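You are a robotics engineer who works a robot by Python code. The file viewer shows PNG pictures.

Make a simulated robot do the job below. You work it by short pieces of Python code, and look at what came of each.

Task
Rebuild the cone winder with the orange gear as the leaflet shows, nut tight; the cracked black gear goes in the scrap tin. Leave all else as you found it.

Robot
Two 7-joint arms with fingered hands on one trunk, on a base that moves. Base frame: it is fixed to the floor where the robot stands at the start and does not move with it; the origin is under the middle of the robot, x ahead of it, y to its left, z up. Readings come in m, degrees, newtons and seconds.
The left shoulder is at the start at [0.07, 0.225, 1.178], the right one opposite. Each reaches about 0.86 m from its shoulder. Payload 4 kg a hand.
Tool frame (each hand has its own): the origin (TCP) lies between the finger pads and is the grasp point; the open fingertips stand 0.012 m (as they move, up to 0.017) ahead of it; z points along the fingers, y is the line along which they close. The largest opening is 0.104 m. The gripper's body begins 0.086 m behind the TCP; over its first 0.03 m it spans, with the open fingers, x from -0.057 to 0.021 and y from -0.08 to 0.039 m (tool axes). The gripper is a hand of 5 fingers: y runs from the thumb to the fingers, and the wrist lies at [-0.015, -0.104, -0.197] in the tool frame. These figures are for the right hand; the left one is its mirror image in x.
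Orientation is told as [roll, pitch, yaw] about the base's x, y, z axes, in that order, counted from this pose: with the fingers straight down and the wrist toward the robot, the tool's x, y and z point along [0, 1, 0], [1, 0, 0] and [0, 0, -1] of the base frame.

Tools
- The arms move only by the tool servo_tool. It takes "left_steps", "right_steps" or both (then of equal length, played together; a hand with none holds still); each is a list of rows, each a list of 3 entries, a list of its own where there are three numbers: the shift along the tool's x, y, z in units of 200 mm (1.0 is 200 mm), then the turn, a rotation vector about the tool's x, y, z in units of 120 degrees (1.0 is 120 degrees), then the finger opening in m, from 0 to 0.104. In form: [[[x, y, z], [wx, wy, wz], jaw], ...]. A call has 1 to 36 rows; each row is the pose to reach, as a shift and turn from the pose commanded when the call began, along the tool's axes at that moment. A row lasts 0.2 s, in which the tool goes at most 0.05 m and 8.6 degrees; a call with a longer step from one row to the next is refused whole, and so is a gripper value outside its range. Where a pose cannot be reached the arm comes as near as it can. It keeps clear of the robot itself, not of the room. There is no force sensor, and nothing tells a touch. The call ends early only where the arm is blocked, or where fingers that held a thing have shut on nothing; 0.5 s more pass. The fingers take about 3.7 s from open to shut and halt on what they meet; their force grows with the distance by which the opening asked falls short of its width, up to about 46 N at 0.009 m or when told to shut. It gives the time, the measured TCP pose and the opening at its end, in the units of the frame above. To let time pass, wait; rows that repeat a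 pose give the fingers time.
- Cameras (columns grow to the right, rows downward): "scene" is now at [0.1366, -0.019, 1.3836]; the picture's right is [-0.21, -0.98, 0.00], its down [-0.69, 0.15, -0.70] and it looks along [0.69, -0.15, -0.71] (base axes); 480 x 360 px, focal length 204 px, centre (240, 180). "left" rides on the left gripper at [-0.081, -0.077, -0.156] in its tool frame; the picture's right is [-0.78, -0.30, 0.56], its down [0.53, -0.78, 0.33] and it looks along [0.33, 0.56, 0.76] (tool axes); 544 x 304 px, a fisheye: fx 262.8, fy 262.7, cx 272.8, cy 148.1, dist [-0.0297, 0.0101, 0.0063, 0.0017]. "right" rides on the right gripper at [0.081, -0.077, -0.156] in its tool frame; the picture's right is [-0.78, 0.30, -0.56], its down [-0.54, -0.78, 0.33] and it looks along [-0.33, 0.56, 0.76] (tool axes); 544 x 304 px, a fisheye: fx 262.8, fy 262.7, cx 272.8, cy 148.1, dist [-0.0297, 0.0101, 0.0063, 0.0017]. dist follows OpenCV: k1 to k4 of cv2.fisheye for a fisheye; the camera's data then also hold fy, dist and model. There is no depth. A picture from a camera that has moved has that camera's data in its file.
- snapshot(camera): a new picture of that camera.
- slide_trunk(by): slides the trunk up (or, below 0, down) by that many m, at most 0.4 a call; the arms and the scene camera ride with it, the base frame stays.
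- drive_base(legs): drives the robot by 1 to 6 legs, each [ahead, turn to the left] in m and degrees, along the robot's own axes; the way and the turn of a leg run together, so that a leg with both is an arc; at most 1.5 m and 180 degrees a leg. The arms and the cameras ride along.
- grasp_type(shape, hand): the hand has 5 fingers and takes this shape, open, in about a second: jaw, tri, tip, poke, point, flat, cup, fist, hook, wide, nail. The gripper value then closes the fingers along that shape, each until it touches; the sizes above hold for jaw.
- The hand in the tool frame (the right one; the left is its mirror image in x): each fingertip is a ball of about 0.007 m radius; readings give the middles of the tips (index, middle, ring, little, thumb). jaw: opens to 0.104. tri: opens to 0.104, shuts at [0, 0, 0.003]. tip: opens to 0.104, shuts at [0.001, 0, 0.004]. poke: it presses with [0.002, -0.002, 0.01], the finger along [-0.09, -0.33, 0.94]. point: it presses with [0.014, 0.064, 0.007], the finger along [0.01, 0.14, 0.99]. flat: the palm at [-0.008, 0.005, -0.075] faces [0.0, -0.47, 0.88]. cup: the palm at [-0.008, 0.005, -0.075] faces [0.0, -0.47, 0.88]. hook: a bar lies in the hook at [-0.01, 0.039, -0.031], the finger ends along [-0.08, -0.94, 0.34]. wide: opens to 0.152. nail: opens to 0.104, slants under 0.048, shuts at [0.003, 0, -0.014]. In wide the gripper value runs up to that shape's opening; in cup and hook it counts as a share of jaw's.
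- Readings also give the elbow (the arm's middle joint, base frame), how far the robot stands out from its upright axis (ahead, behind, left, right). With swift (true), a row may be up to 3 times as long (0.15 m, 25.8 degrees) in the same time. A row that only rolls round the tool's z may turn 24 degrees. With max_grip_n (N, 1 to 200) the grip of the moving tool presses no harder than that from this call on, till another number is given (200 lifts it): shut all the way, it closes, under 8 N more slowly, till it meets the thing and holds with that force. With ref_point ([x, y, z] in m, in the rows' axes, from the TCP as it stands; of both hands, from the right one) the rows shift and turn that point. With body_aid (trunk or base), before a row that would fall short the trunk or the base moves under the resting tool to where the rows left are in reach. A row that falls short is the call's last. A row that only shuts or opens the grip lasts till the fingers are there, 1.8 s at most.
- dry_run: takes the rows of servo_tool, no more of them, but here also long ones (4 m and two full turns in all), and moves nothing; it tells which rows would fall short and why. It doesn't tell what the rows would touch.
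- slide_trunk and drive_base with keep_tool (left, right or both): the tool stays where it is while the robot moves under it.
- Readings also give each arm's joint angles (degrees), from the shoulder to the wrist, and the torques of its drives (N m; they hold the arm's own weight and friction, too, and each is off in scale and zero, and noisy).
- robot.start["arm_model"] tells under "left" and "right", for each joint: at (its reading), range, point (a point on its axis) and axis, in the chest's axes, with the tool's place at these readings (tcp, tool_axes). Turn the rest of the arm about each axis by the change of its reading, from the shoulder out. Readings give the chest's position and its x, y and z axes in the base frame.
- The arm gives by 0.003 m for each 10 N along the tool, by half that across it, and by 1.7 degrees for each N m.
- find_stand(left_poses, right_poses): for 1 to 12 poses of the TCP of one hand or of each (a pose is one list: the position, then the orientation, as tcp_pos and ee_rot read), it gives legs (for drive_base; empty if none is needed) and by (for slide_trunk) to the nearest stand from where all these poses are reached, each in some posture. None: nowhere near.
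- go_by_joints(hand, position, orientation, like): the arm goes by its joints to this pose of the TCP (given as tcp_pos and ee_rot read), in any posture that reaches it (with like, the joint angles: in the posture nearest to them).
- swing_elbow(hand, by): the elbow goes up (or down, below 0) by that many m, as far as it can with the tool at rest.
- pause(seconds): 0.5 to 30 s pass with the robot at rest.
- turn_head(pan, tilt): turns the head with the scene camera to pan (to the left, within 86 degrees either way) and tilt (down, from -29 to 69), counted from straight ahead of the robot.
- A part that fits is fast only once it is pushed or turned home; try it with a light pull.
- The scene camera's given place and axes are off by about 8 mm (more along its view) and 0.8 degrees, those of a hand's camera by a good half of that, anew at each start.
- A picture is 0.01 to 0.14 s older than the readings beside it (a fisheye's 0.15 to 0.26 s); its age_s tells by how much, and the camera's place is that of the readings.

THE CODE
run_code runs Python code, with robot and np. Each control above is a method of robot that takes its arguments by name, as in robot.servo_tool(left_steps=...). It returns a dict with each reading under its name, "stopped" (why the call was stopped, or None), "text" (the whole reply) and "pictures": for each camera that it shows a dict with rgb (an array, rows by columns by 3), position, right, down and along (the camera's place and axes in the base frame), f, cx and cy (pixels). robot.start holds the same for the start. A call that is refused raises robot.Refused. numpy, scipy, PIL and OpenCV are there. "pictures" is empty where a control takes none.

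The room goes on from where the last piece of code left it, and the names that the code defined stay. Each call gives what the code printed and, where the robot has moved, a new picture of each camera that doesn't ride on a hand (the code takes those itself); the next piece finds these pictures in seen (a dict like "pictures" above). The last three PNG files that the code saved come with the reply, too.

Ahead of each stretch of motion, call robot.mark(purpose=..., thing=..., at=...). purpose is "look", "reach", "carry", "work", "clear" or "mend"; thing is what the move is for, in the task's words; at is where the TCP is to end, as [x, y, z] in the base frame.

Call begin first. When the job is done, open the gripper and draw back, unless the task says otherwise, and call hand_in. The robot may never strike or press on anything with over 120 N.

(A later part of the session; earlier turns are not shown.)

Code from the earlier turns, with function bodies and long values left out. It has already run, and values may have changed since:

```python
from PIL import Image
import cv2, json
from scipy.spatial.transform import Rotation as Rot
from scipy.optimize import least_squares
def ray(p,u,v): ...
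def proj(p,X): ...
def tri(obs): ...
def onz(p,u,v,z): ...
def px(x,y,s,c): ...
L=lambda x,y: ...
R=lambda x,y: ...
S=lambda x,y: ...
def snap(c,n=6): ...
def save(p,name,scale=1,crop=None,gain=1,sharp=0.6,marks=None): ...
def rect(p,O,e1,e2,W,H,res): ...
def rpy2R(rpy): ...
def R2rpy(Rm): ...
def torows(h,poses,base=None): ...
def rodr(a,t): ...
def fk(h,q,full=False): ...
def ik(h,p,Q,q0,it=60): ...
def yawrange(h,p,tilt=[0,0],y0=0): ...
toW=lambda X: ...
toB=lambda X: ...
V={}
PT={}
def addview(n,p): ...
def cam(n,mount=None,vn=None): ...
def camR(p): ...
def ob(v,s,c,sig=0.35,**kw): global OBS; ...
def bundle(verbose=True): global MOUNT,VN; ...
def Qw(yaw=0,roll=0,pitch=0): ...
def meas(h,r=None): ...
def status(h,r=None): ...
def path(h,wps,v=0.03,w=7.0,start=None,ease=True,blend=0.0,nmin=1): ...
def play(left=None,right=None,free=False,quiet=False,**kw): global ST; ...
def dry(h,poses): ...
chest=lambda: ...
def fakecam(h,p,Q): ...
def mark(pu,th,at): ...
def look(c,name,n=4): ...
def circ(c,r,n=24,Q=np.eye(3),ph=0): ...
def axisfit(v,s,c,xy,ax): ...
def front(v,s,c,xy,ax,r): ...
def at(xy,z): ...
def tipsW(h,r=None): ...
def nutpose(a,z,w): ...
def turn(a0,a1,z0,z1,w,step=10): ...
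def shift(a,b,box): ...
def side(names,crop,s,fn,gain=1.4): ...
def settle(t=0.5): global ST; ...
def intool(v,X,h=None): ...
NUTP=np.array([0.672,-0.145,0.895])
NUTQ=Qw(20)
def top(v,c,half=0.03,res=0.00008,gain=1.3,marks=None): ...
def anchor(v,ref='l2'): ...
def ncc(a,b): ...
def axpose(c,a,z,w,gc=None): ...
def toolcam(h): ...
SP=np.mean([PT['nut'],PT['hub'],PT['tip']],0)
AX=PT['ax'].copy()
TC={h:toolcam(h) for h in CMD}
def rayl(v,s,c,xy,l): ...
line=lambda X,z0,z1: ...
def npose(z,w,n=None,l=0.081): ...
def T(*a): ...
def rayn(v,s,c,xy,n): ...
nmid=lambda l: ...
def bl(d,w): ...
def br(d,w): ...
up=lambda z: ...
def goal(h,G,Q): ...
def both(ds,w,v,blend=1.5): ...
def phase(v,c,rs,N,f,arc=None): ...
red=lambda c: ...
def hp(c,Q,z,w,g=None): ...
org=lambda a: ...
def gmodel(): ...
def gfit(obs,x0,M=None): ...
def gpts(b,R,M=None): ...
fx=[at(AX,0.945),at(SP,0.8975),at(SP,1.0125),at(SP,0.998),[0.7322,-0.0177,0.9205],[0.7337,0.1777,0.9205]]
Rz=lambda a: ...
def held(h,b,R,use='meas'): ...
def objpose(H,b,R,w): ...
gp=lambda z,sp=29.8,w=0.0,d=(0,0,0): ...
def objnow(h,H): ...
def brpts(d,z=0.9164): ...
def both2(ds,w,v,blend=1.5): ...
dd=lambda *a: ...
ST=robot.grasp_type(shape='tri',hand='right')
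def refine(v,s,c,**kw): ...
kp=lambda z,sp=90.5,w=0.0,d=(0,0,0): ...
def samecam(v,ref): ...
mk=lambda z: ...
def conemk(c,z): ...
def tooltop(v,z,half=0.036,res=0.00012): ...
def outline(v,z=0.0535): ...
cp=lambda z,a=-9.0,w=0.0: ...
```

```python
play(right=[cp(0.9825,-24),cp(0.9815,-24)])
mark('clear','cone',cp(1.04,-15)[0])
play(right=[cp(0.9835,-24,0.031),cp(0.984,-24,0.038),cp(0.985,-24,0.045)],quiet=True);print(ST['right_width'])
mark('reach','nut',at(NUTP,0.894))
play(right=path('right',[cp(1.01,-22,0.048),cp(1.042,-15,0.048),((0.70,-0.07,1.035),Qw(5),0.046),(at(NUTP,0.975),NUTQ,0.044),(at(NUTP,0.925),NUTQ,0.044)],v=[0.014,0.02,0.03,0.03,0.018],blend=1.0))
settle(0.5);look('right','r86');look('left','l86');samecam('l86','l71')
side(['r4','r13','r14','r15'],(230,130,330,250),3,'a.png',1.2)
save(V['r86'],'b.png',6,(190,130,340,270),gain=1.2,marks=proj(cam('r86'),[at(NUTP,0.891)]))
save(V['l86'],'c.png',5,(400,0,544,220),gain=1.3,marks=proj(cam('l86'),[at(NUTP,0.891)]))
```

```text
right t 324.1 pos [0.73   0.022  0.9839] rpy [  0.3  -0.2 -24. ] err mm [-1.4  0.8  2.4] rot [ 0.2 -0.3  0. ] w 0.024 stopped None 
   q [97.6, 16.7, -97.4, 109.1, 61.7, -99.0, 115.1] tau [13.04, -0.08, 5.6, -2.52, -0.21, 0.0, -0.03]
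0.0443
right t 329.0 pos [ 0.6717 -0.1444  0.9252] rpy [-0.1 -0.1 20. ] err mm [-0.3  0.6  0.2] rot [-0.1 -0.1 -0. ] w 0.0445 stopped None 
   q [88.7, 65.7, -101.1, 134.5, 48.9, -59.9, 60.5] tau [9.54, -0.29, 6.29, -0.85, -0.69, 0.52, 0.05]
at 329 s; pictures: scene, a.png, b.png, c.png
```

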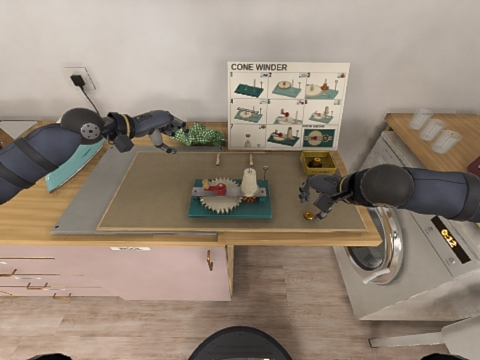

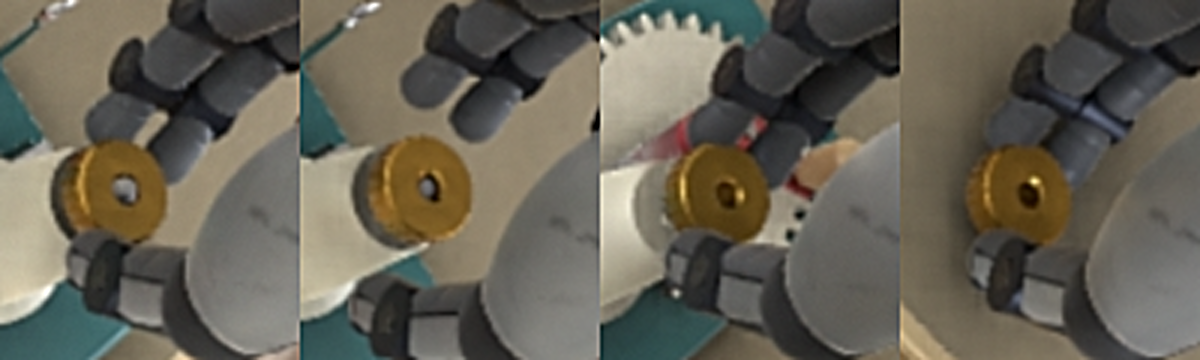

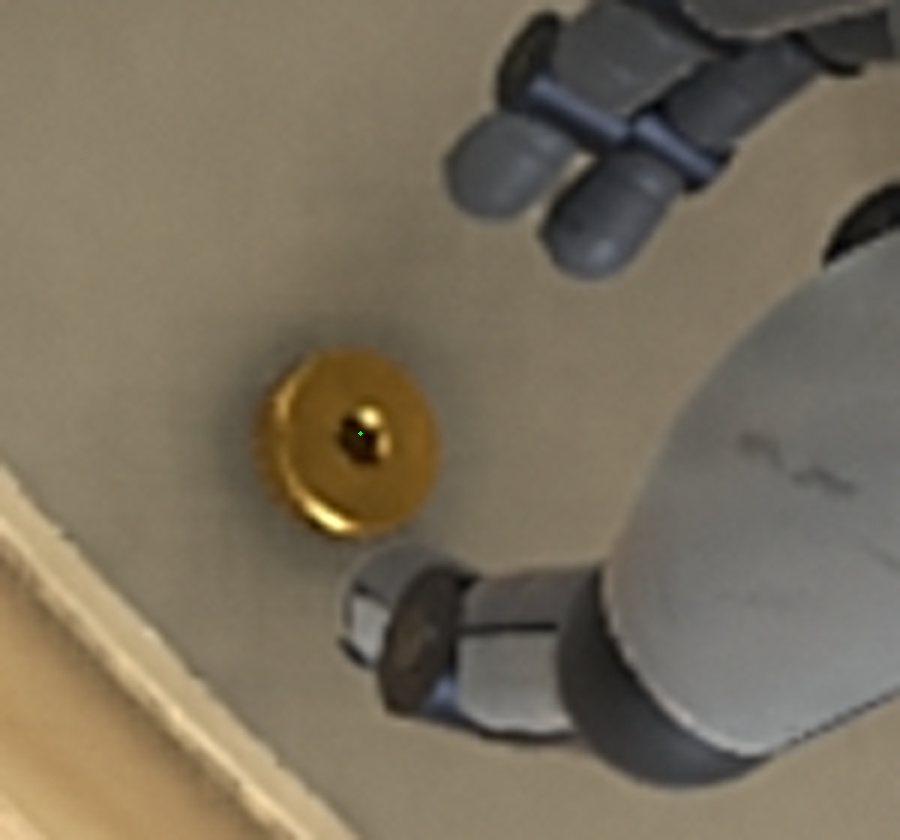

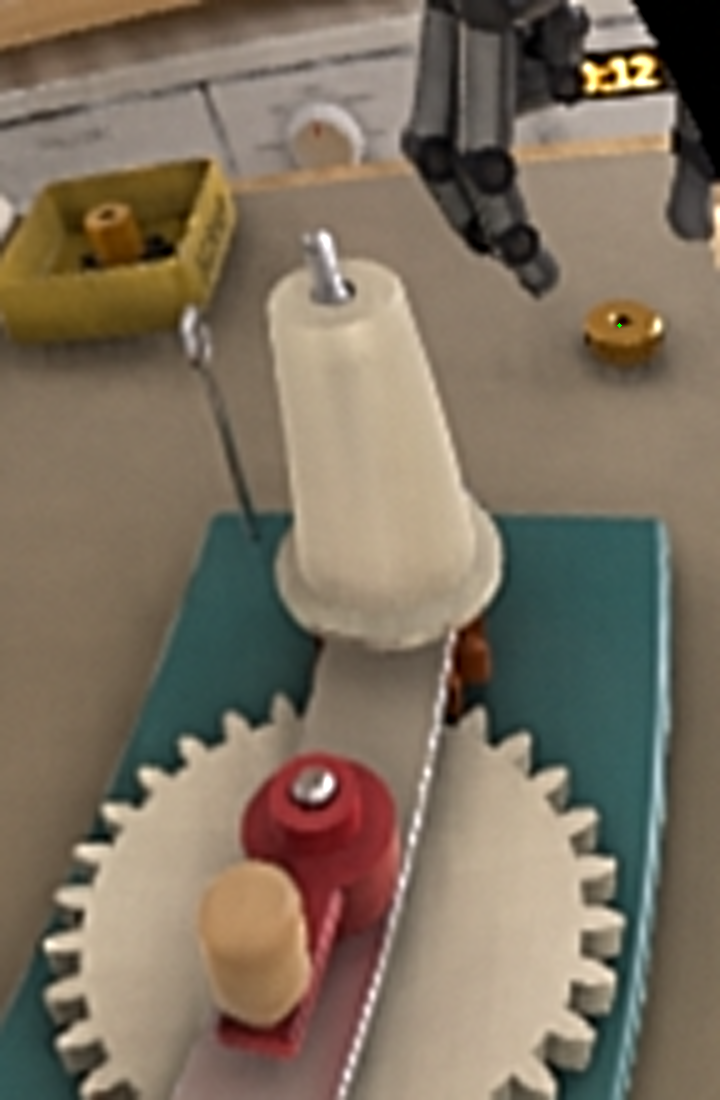

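```python
nt=T(('r86',6,(190,130),(364,434)),('l86',5,(400,0),(622,320)));print(nt)
g0=axpose(nt[0]+[0.0005,0,0],20,0.8942,0.04);print(g0[0])
play(right=path('right',[g0],v=0.011))
play(right=[(g0[0],NUTQ,0.0)],max_grip_n=16)
mark('carry','nut',nutpose(120,1.018,0)[0])
play(right=path('right',[(g0[0]+up(0.025),NUTQ,0.0)],v=0.009))
look('right','r87',2);look('left','l87',2);samecam('l87','l71');print(ST['right_fingertips'])
side(['r14','r87'],(230,130,330,250),6,'a.png',1.2)
save(V['l87'],'c.png',12,(480,20,544,90),gain=1.3)
```

```text
(array([ 0.6709, -0.1449,  0.893 ]), [array([-0.3,  0.1]), array([-0.1, -0.1])])
[ 0.6705 -0.1452  0.8942]
right t 330.6 pos [ 0.6717 -0.1442  0.8938] rpy [-0.1  0.  20. ] err mm [ 1.2  1.  -0.4] rot [-0.1 -0.  -0. ] w 0.0397 stopped None 
   q [84.0, 65.0, -102.5, 133.1, 42.6, -57.6, 62.7] tau [10.38, 1.01, 6.16, 0.15, -0.58, 0.35, 0.03]
right t 332.3 pos [ 0.6704 -0.1452  0.8945] rpy [-0.1 -0.1 20. ] err mm [-0.1  0.   0.3] rot [-0.1 -0.1 -0. ] w 0.0174 stopped None 
   q [84.1, 65.0, -102.5, 133.2, 42.6, -57.7, 62.7] tau [9.75, 0.97, 5.96, -0.41, -0.54, 0.38, 0.04]
right t 333.6 pos [ 0.6695 -0.1454  0.9183] rpy [-0.1 -0.1 20. ] err mm [-1.  -0.2 -0.9] rot [-0.1 -0.1 -0. ] w 0.0162 stopped None 
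   q [86.9, 65.7, -100.5, 134.5, 47.5, -59.8, 60.8] tau [9.86, 0.48, 6.3, -0.84, -0.64, 0.47, 0.01]
[[0.0087, 0.0141, 0.0039], [-0.0077, 0.014, 0.0039], [-0.0252, -0.005, -0.065], [-0.0366, -0.0052, -0.0704], [0.0003, -0.0193, 0.0035]]
at 334 s; pictures: scene, a.png, c.png
```

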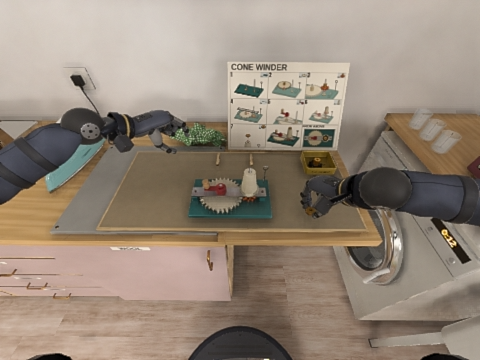

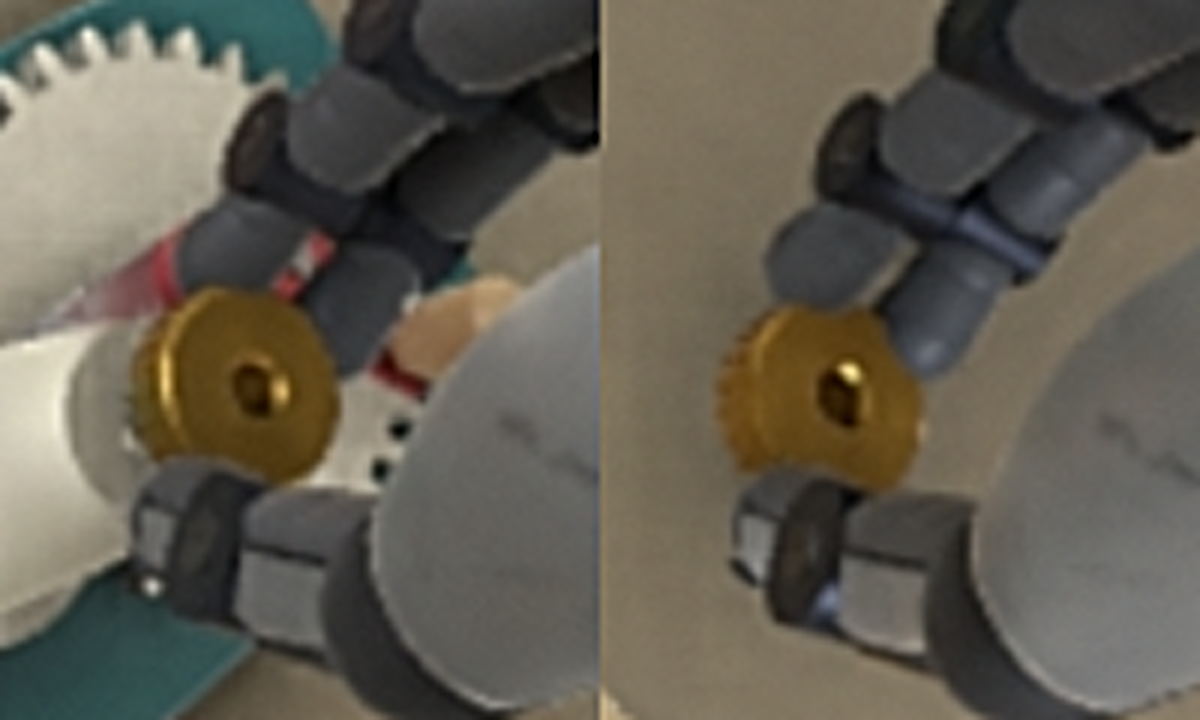

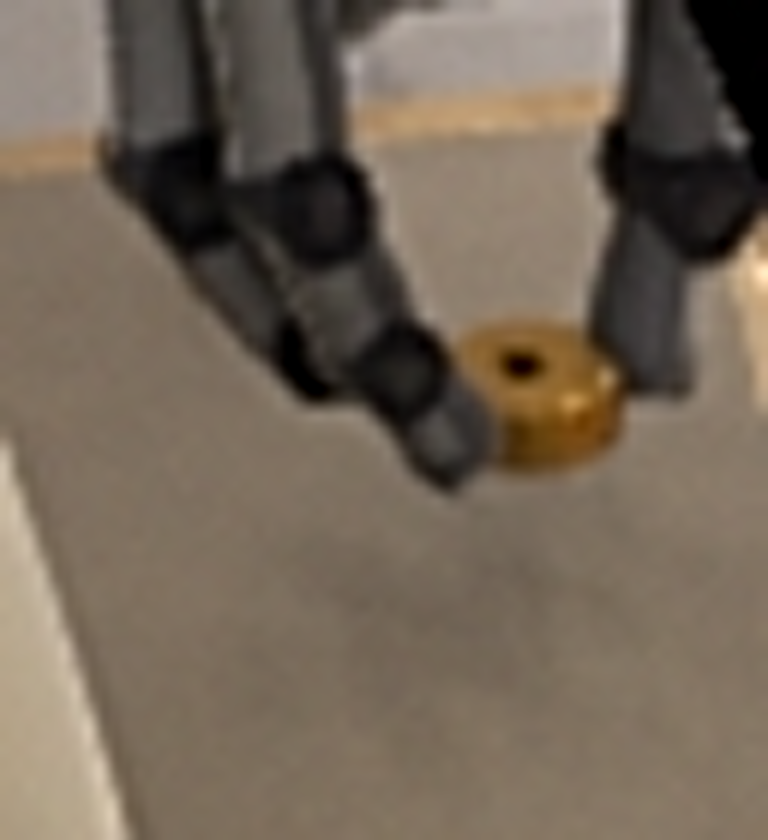

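```python
look('right','r88',6);look('left','l88',6);samecam('l88','l71')
save(V['r88'],'a.png',14,(238,165,302,229),gain=1.3)
save(V['l88'],'b.png',24,(508,36,544,68),gain=1.3)
```

```text
at 334 s; pictures: a.png, b.png
```

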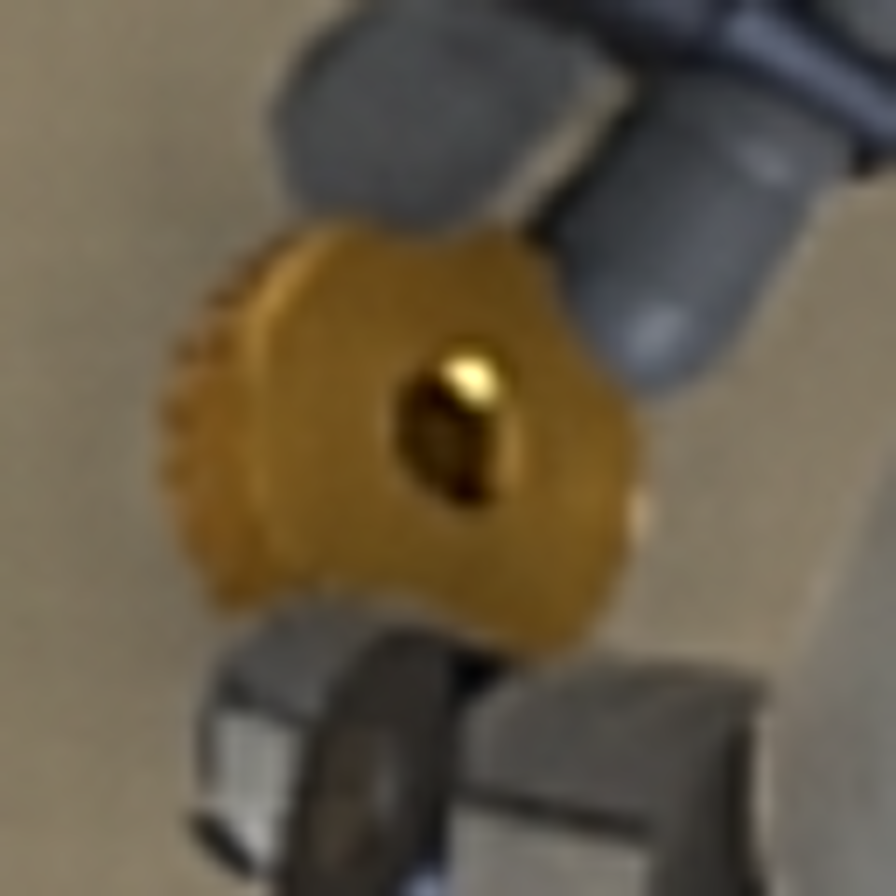

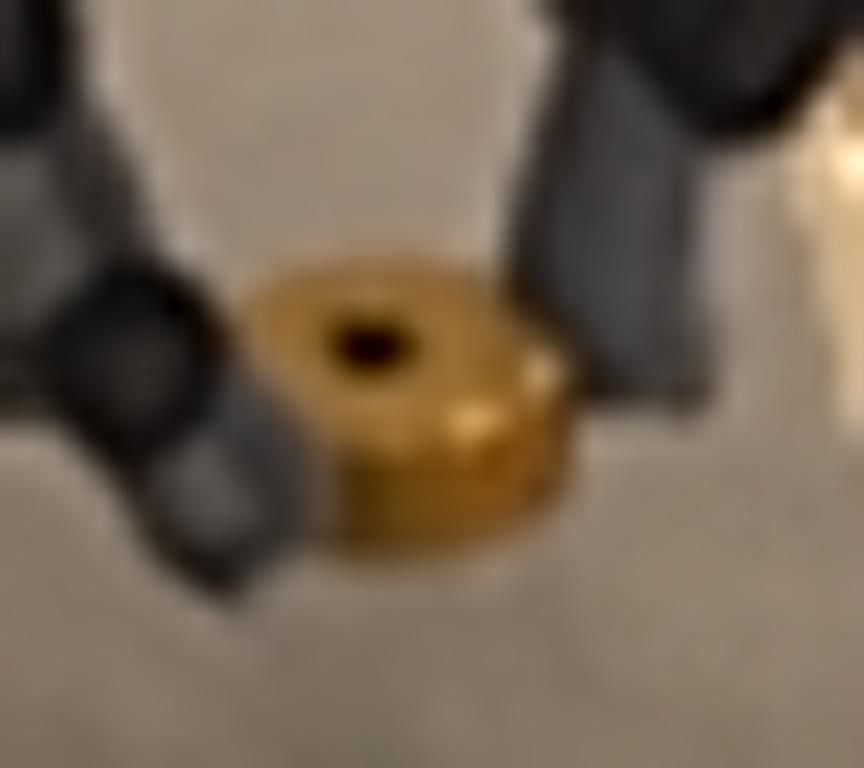

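```python
def nutfit(obs,x0,Rr=None):
    CC={o[0]:cam(o[0]) for o in obs}
    def mod(x):
        R=Rot.from_rotvec([x[3],x[4],0]).as_matrix();r,h=(x[5],x[6]) if Rr is None else Rr
        return dict(top=circ(x[:3],r,360,R),bot=circ(x[:3]-h*R[:,2],r,360,R),hole=x[None,:3]),R
    def f(x):
        M,R=mod(x);r=[(x[5]-0.0115)/0.001,(x[6]-0.009)/0.001]
        for v,s,c,k,pts,sg in obs:
            uv=proj(CC[v],M[k])
            for q in pts:
                q=np.array(px(*q,s,c));d=uv-q;i=np.argmin(np.linalg.norm(d,axis=1))
                if k=='hole': r+=list(d[0]/sg)
                else: t=uv[(i+1)%360]-uv[i-1];r.append((d[i][0]*t[1]-d[i][1]*t[0])/np.linalg.norm(t)/sg)
        return np.array(r)
    s=least_squares(f,np.r_[x0,0,0,0.0115,0.009],x_scale=[1e-3]*3+[.05]*2+[1e-3]*2,diff_step=None);x=s.x;M,R=mod(x)
    print('top',x[:3],'axis',R[:,2],'tilt',np.degrees(x[3:5]).round(1),'r,h',x[5:],'rms',np.sqrt(np.mean(s.fun**2)).round(2))
    return x[:3],R,np.r_[M['top'][::20],M['bot'][::20],M['hole']]
a=('r88',14,(238,165));b=('l88',24,(508,36))
c_,R_,mk_=nutfit([(*a,'hole',[(455,428)],.4),(*a,'top',[(310,228),(258,305),(248,420),(275,530),(545,660),(612,590),(645,490),(630,390),(505,228)],.5),(*a,'bot',[(215,295),(165,380),(160,470),(190,555),(225,610)],.5),
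 (*b,'hole',[(380,345)],.4),(*b,'top',[(235,320),(290,265),(380,250),(490,275),(560,360),(480,440),(380,450)],.6),(*b,'bot',[(330,558),(400,568),(500,545),(570,470)],.6)],[0.67,-0.145,0.916])
print(intool('r88',c_),R_[:,2]@meas('right')[1])
save(V['r88'],'a.png',10,(238,165,302,229),gain=1.3,marks=proj(cam('r88'),mk_))
```

```text
top [ 0.6708 -0.1464  0.916 ] axis [0.0479 0.0263 0.9985] tilt [-1.5  2.7] r,h [0.0129 0.0084] rms 0.9
[-0.0013  0.0009  0.0023] [ 0.0066  0.0557 -0.9984]
at 334 s; pictures: a.png
```

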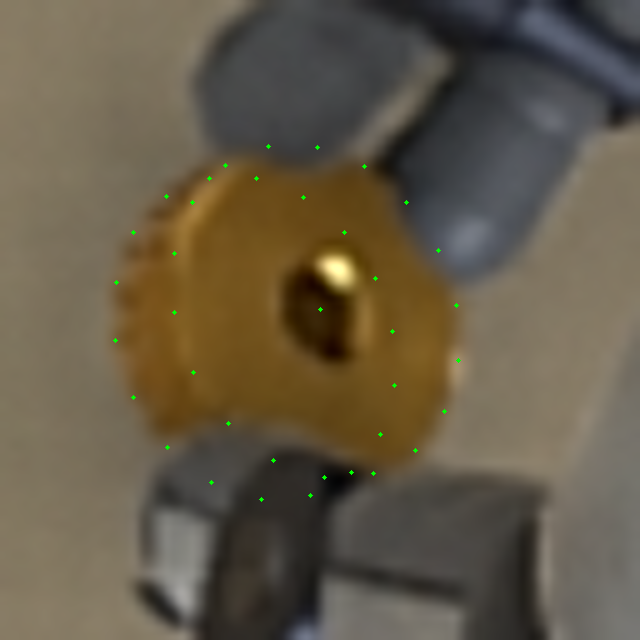

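```python
settle(1.5);look('right','r89',6);print(ST['right_fingertips'],ST['right_width'])
def shift(a,b,crop):
    g=[cv2.GaussianBlur(cv2.resize((V[k]['rgb'][crop[1]:crop[3],crop[0]:crop[2]].astype(np.float32)@np.array([1,0,-1],np.float32)),None,fx=4,fy=4,interpolation=cv2.INTER_CUBIC),(0,0),2) for k in(a,b)]
    M=np.eye(2,3,dtype=np.float32);cc,M=cv2.findTransformECC(g[0],g[1],M,cv2.MOTION_TRANSLATION);return M[:,2]/4,cc
print(shift('r88','r89',(244,175,290,218)))
side(['r88','r89'],(238,165,302,229),9,'a.png',1.3)
```

```text
[[0.008, 0.0136, 0.0029], [-0.0092, 0.0133, 0.0044], [-0.0248, -0.0041, -0.066], [-0.0366, -0.0052, -0.0704], [0.0003, -0.0193, 0.0035]] 0.0167
(array([ 0.1886, -0.4069], dtype=float32), 0.9968570709638919)
at 335 s; pictures: scene, a.png
```

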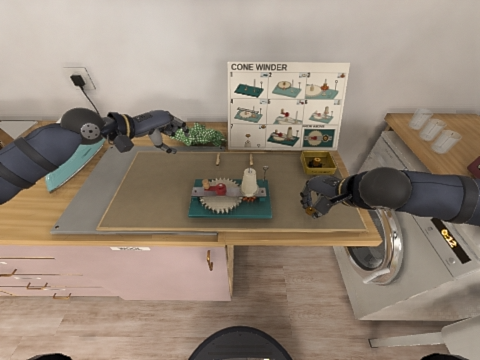

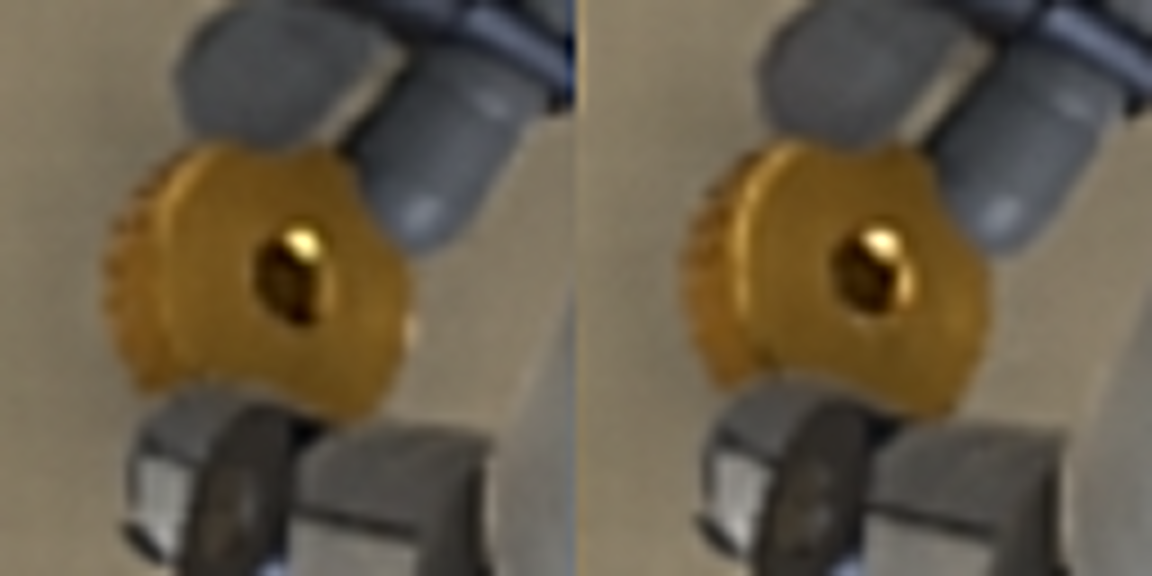

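```python
play(right=path('right',[((0.678,-0.125,1.0),Qw(45),0.0),((0.708,-0.04,1.052),Qw(90),0.0),nutpose(118,1.046,0.0),nutpose(120,1.029,0.0)],v=[0.022,0.024,0.018,0.007],w=7.5,blend=1.2))
settle(0.5);look('right','r90',6);look('left','l90',6);samecam('l90','l71');print(ST['right_fingertips'])
save(V['r90'],'a.png',12,(222,155,306,235),gain=1.3,marks=proj(cam('r90'),np.r_[conemk(SP,1.0),fx]))
save(V['l90'],'b.png',14,(430,10,500,80),gain=1.3,marks=proj(cam('l90'),np.r_[conemk(SP,1.0),fx]))
save(V['r90'],'c.png',3,(80,40,400,304),gain=1.2,marks=proj(cam('r90'),np.r_[conemk(SP,1.0),fx,[PT[k] for k in('bBL','bFL','bBR','bFR','eyeb')]]))
```

```text
right t 339.0 pos [0.7327 0.0203 1.0302] rpy [ -0.2   0.  120. ] err mm [-0.2 -0.1  1.2] rot [ 0.1 -0.2  0. ] w 0.016 stopped None 
   q [92.5, 25.3, -84.9, 80.6, 124.6, -80.1, -65.7] tau [17.02, 0.05, 7.33, -1.64, 0.74, 0.38, 0.01]
[[0.0089, 0.0144, 0.0041], [-0.0092, 0.0133, 0.0044], [-0.0248, -0.0041, -0.066], [-0.0366, -0.0052, -0.0704], [0.0003, -0.0193, 0.0035]]
at 339 s; pictures: scene, a.png, b.png, c.png
```

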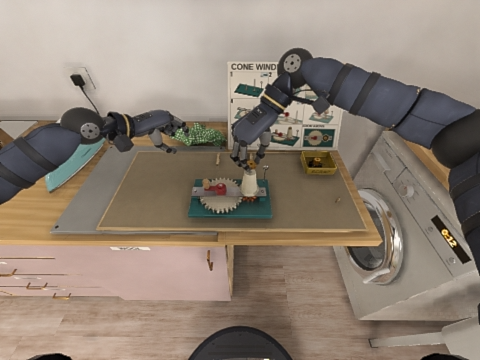

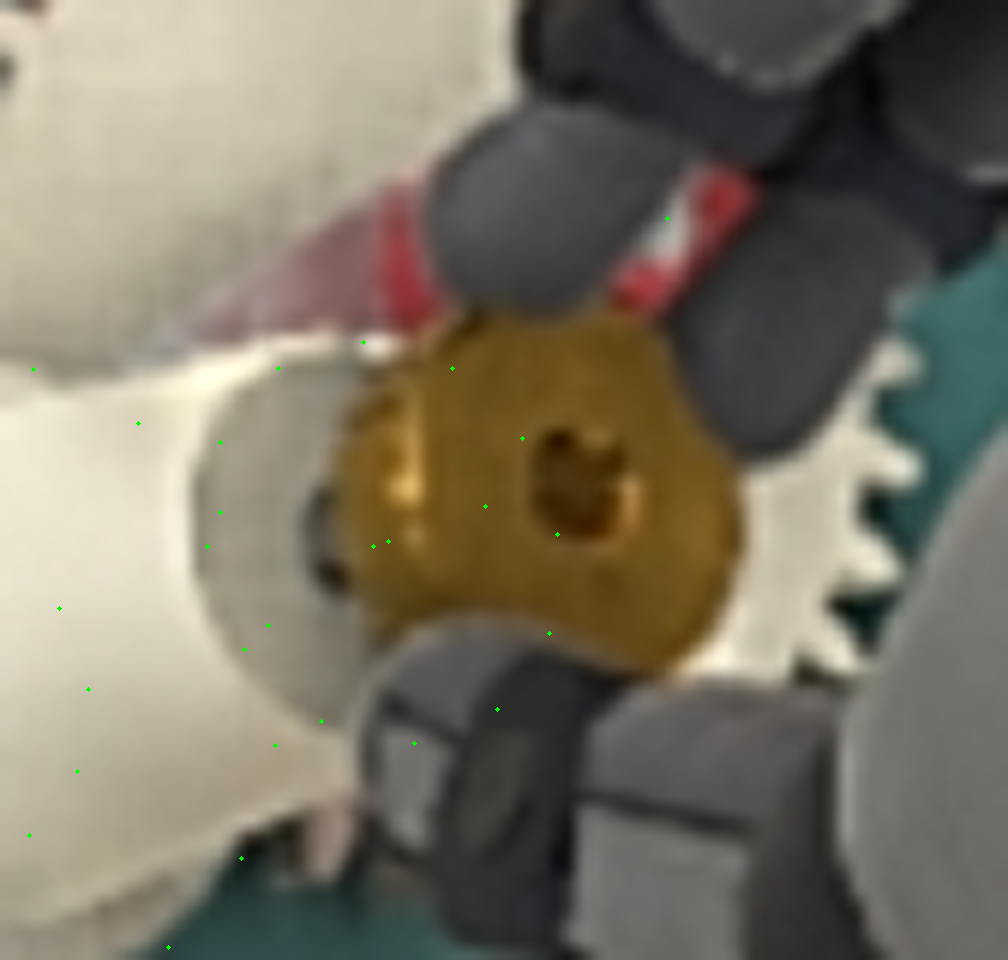

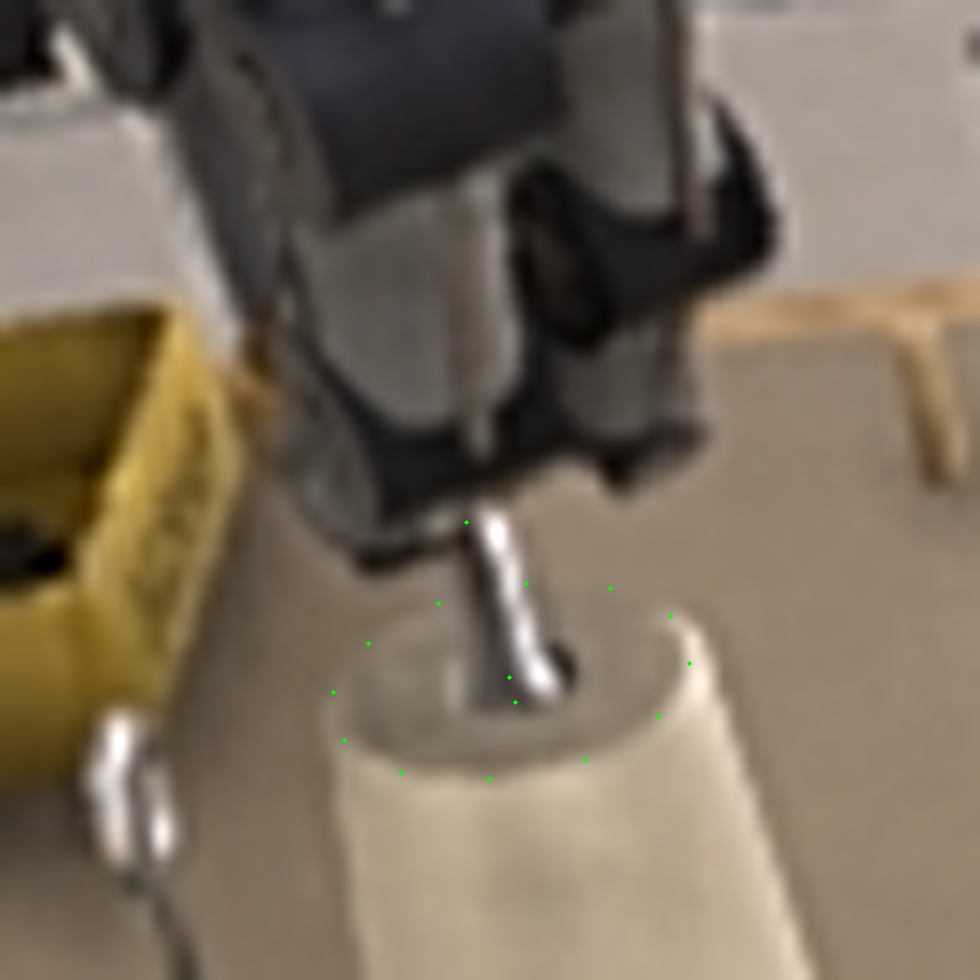

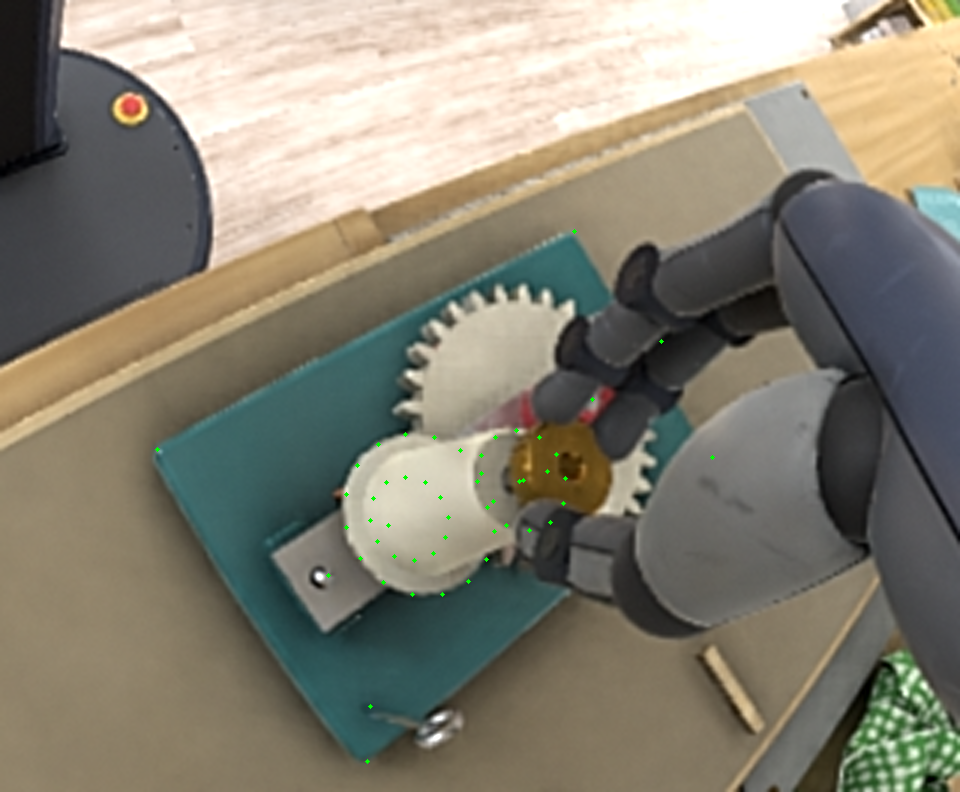

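```python
def tz(uv,z,h='right'):
    o,d=ray(TC[h],*uv);return o+d*(z-o[2])/d[2]
for z in(0.029,0.030,0.031): print('cone',tz(px(372,540,12,(222,155)),z))
for z in(0.001,0.002,0.003): print('nut',tz(px(587,487,12,(222,155)),z))
print('spindle by reading',intool('r90',at(SP,1.0)))
refine('r90',3,(80,40),bFL=(572,233),bFR=(156,451),bBR=(365,759),pinR=(322,577))
a=('r90',12,(222,155))
print(onz(cam('r90'),*px(372,540,12,(222,155)),1.0),onz(cam('r90'),*px(587,487,12,(222,155)),1.028))
def tt(v,z,half=0.02,res=0.0001,mk=()):
    im=np.ascontiguousarray(np.clip(tooltop(v,z,half,res)*1.3,0,255).astype(np.uint8))
    for r in mk: cv2.circle(im,(int(half/res),int((half-0.001)/res)),int(r/res),(0,255,0),1)
    return im
Image.fromarray(np.concatenate([np.concatenate([tt('r90',0.030,mk=(0.0142,0.0045)),tt('r90',0.002,mk=(0.013,0.003)),tt('r90',0.011,mk=(0.013,))],1),np.concatenate([tt('r14',0.027,mk=(0.0142,0.0045)),tt('r14',0.0,mk=(0.013,0.003)),tt('r14',0.009,mk=(0.013,))],1),np.concatenate([tt('r4',0.0,mk=(0.013,0.003)),tt('r12',0.001,mk=(0.013,0.003)),tt('r13',0.0,mk=(0.013,0.003))],1)],0)).save('a.png')
```

```text
cone [-0.0005  0.0007  0.029 ]
cone [-0.0009  0.0012  0.03  ]
cone [-0.0013  0.0016  0.031 ]
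nut [-0.0002 -0.0015  0.001 ]
nut [-0.0007 -0.001   0.002 ]
nut [-0.0013 -0.0005  0.003 ]
spindle by reading [-0.      0.0009  0.0302]
r90 [ 0.0001  0.0005  0.0015 -0.0001  0.0007  0.    ] [-0.2 -0.2 -0.2 -0.3 -0.4  0.8  0.9 -0.3]
[0.7322 0.0217 1.    ] [0.7331 0.0198 1.028 ]
at 339 s; pictures: a.png
```

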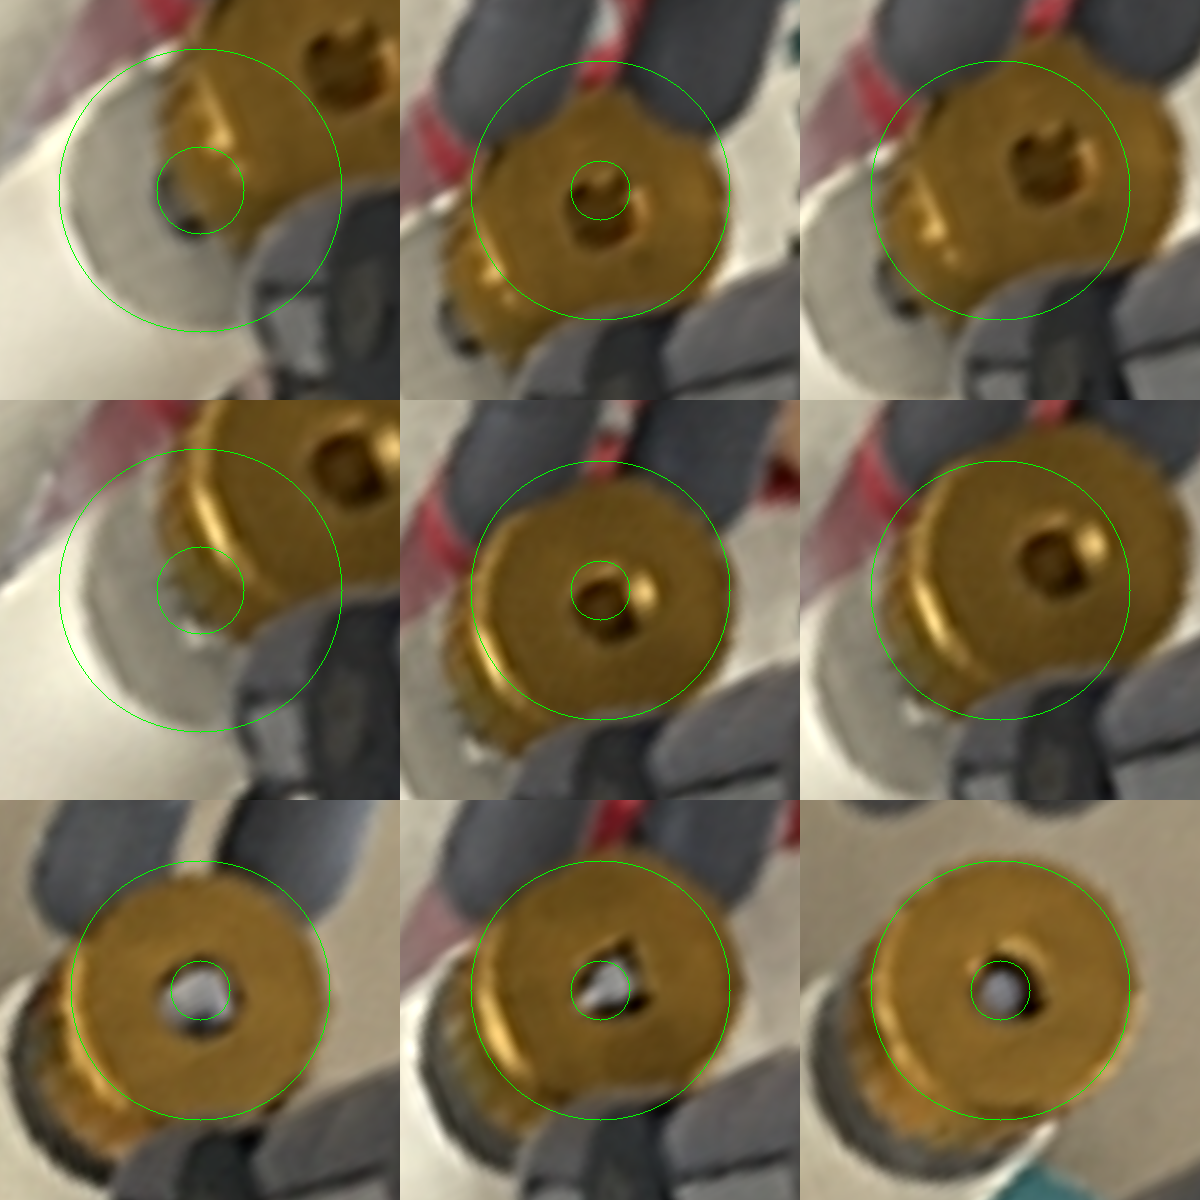

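```python
side(['r13','r90'],(244,170,294,222),13,'a.png',1.5)
a=('r90',12,(222,155))
side(['r88','r89'],(244,170,294,222),13,'b.png',1.5)
look('scene','s90',8);u=proj(cam('s90'),at(SP,1.02)).astype(int);save(V['s90'],'c.png',20,(u[0]-22,u[1]-22,u[0]+22,u[1]+22),gain=1.3,marks=proj(cam('s90'),[at(SP,1.0),at(SP,1.0125),at(SP,1.028)]))
```

```text
at 339 s; pictures: a.png, b.png, c.png
```

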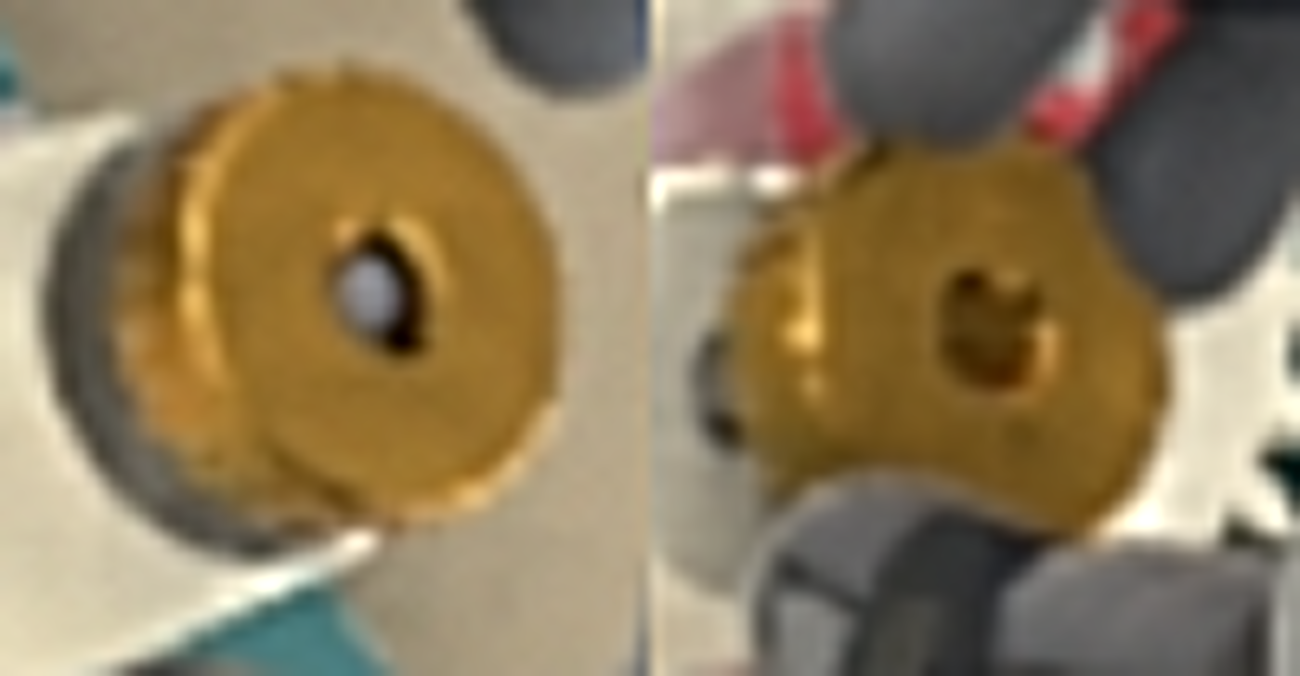

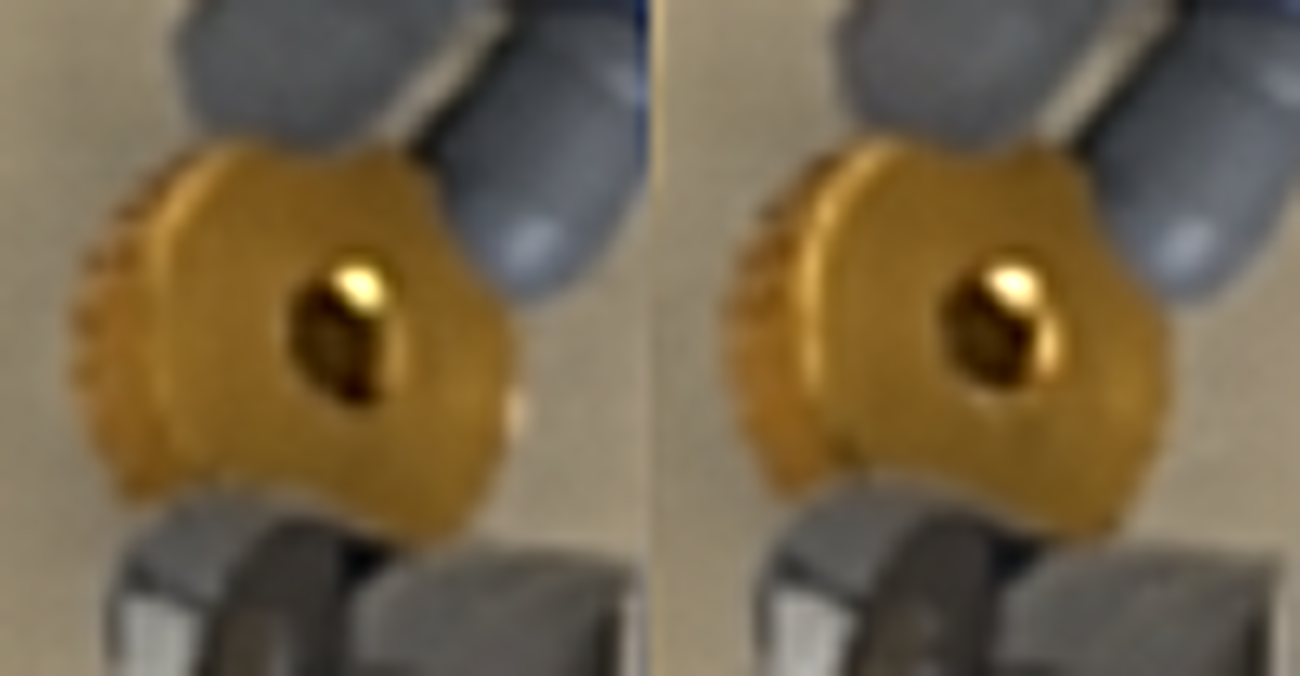

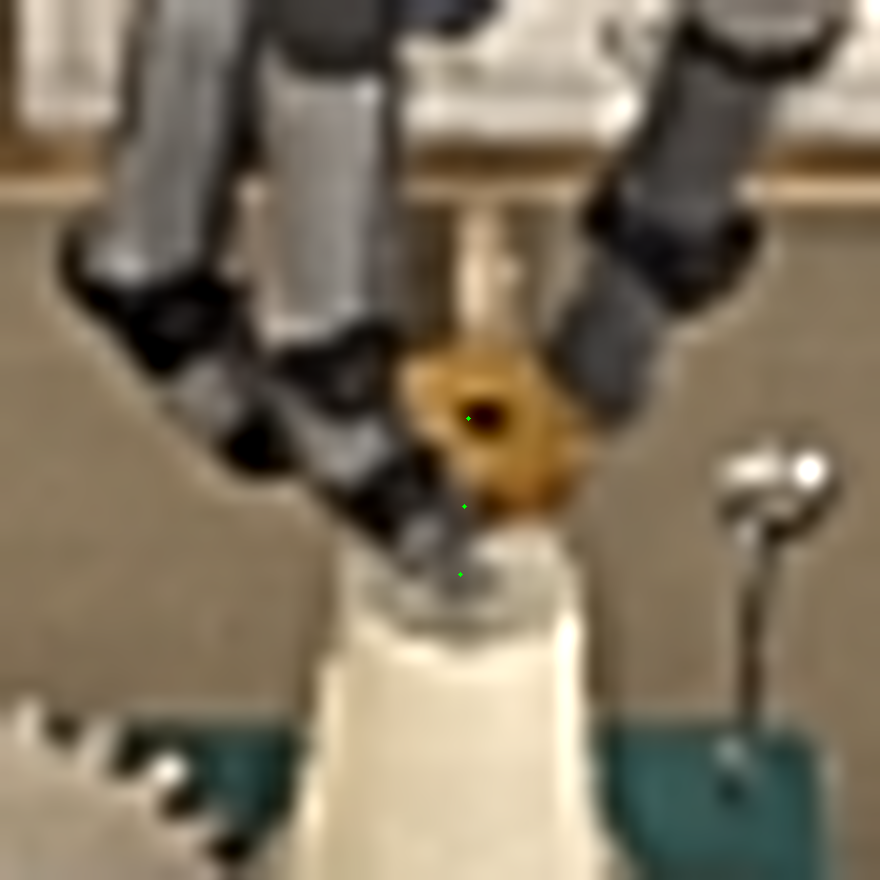

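```python
cr=(13,(244,170))
c13,R13,m13=nutfit([('r13',*cr,'hole',[(385,290)],.8),('r13',*cr,'top',[(345,68),(440,92),(520,175),(560,300),(555,400),(500,490),(420,522),(330,505),(255,445),(195,330),(182,230),(210,140),(265,85)],.4),('r13',*cr,'bot',[(160,170),(120,260),(115,330),(140,420),(190,490),(270,530)],.5)],at(SP,1.014),(0.0128,0.0078))
print(intool('r13',c13),R13[:,2]@meas('right',V['r13']['st'])[1])
c89,R89,m89=nutfit([('r89',*cr,'hole',[(348,328)],.8),('r89',*cr,'top',[(215,138),(168,195),(148,290),(158,390),(185,460),(515,320),(520,400),(497,480),(460,535),(400,145)],.4),('r89',*cr,'bot',[(140,185),(92,250),(72,320),(82,400),(108,465),(135,497)],.5)],c_,(0.0128,0.0078))
print(intool('r89',c89),R89[:,2]@meas('right',V['r89']['st'])[1])
c90,R90,m90=nutfit([('r90',*cr,'hole',[(348,330)],.8),('r90',*cr,'top',[(215,145),(172,190),(150,260),(155,385),(512,320),(521,390),(497,475),(450,535),(400,145)],.4),('r90',*cr,'bot',[(135,200),(92,250),(76,320),(85,400),(108,465),(130,500)],.5)],at(SP,1.028),(0.0128,0.0078))
print(intool('r90',c90),R90[:,2]@meas('right',V['r90']['st'])[1])
save(V['r13'],'a.png',12,(244,170,294,222),gain=1.3,marks=proj(cam('r13'),m13));save(V['r90'],'b.png',12,(244,170,294,222),gain=1.5,marks=proj(cam('r90'),m90))
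# left view: lying flat against held
save(np.concatenate([V['l86']['rgb'][52:84,508:544],V['l88']['rgb'][36:68,508:544]],1),'c.png',16,gain=1.4)
```

```text
top [0.7328 0.026  1.019 ] axis [ 0.0128 -0.0152  0.9998] tilt [0.9 0.7] r,h [0.0115 0.009 ] rms 0.69
[ 0.0023 -0.0029 -0.0051] [ 0.0053  0.0196 -0.9998]
top [ 0.6683 -0.1451  0.92  ] axis [0.0272 0.0137 0.9995] tilt [-0.8  1.6] r,h [0.0115 0.009 ] rms 0.68
[ 0.0008 -0.0012 -0.0018] [ 0.0018  0.0319 -0.9995]
top [0.7325 0.0178 1.0298] axis [-0.0357  0.0258  0.999 ] tilt [-1.5 -2. ] r,h [0.0115 0.009 ] rms 0.5
[ 0.0015 -0.0021  0.0004] [ 0.0145  0.042  -0.999 ]
at 339 s; pictures: a.png, b.png, c.png
```

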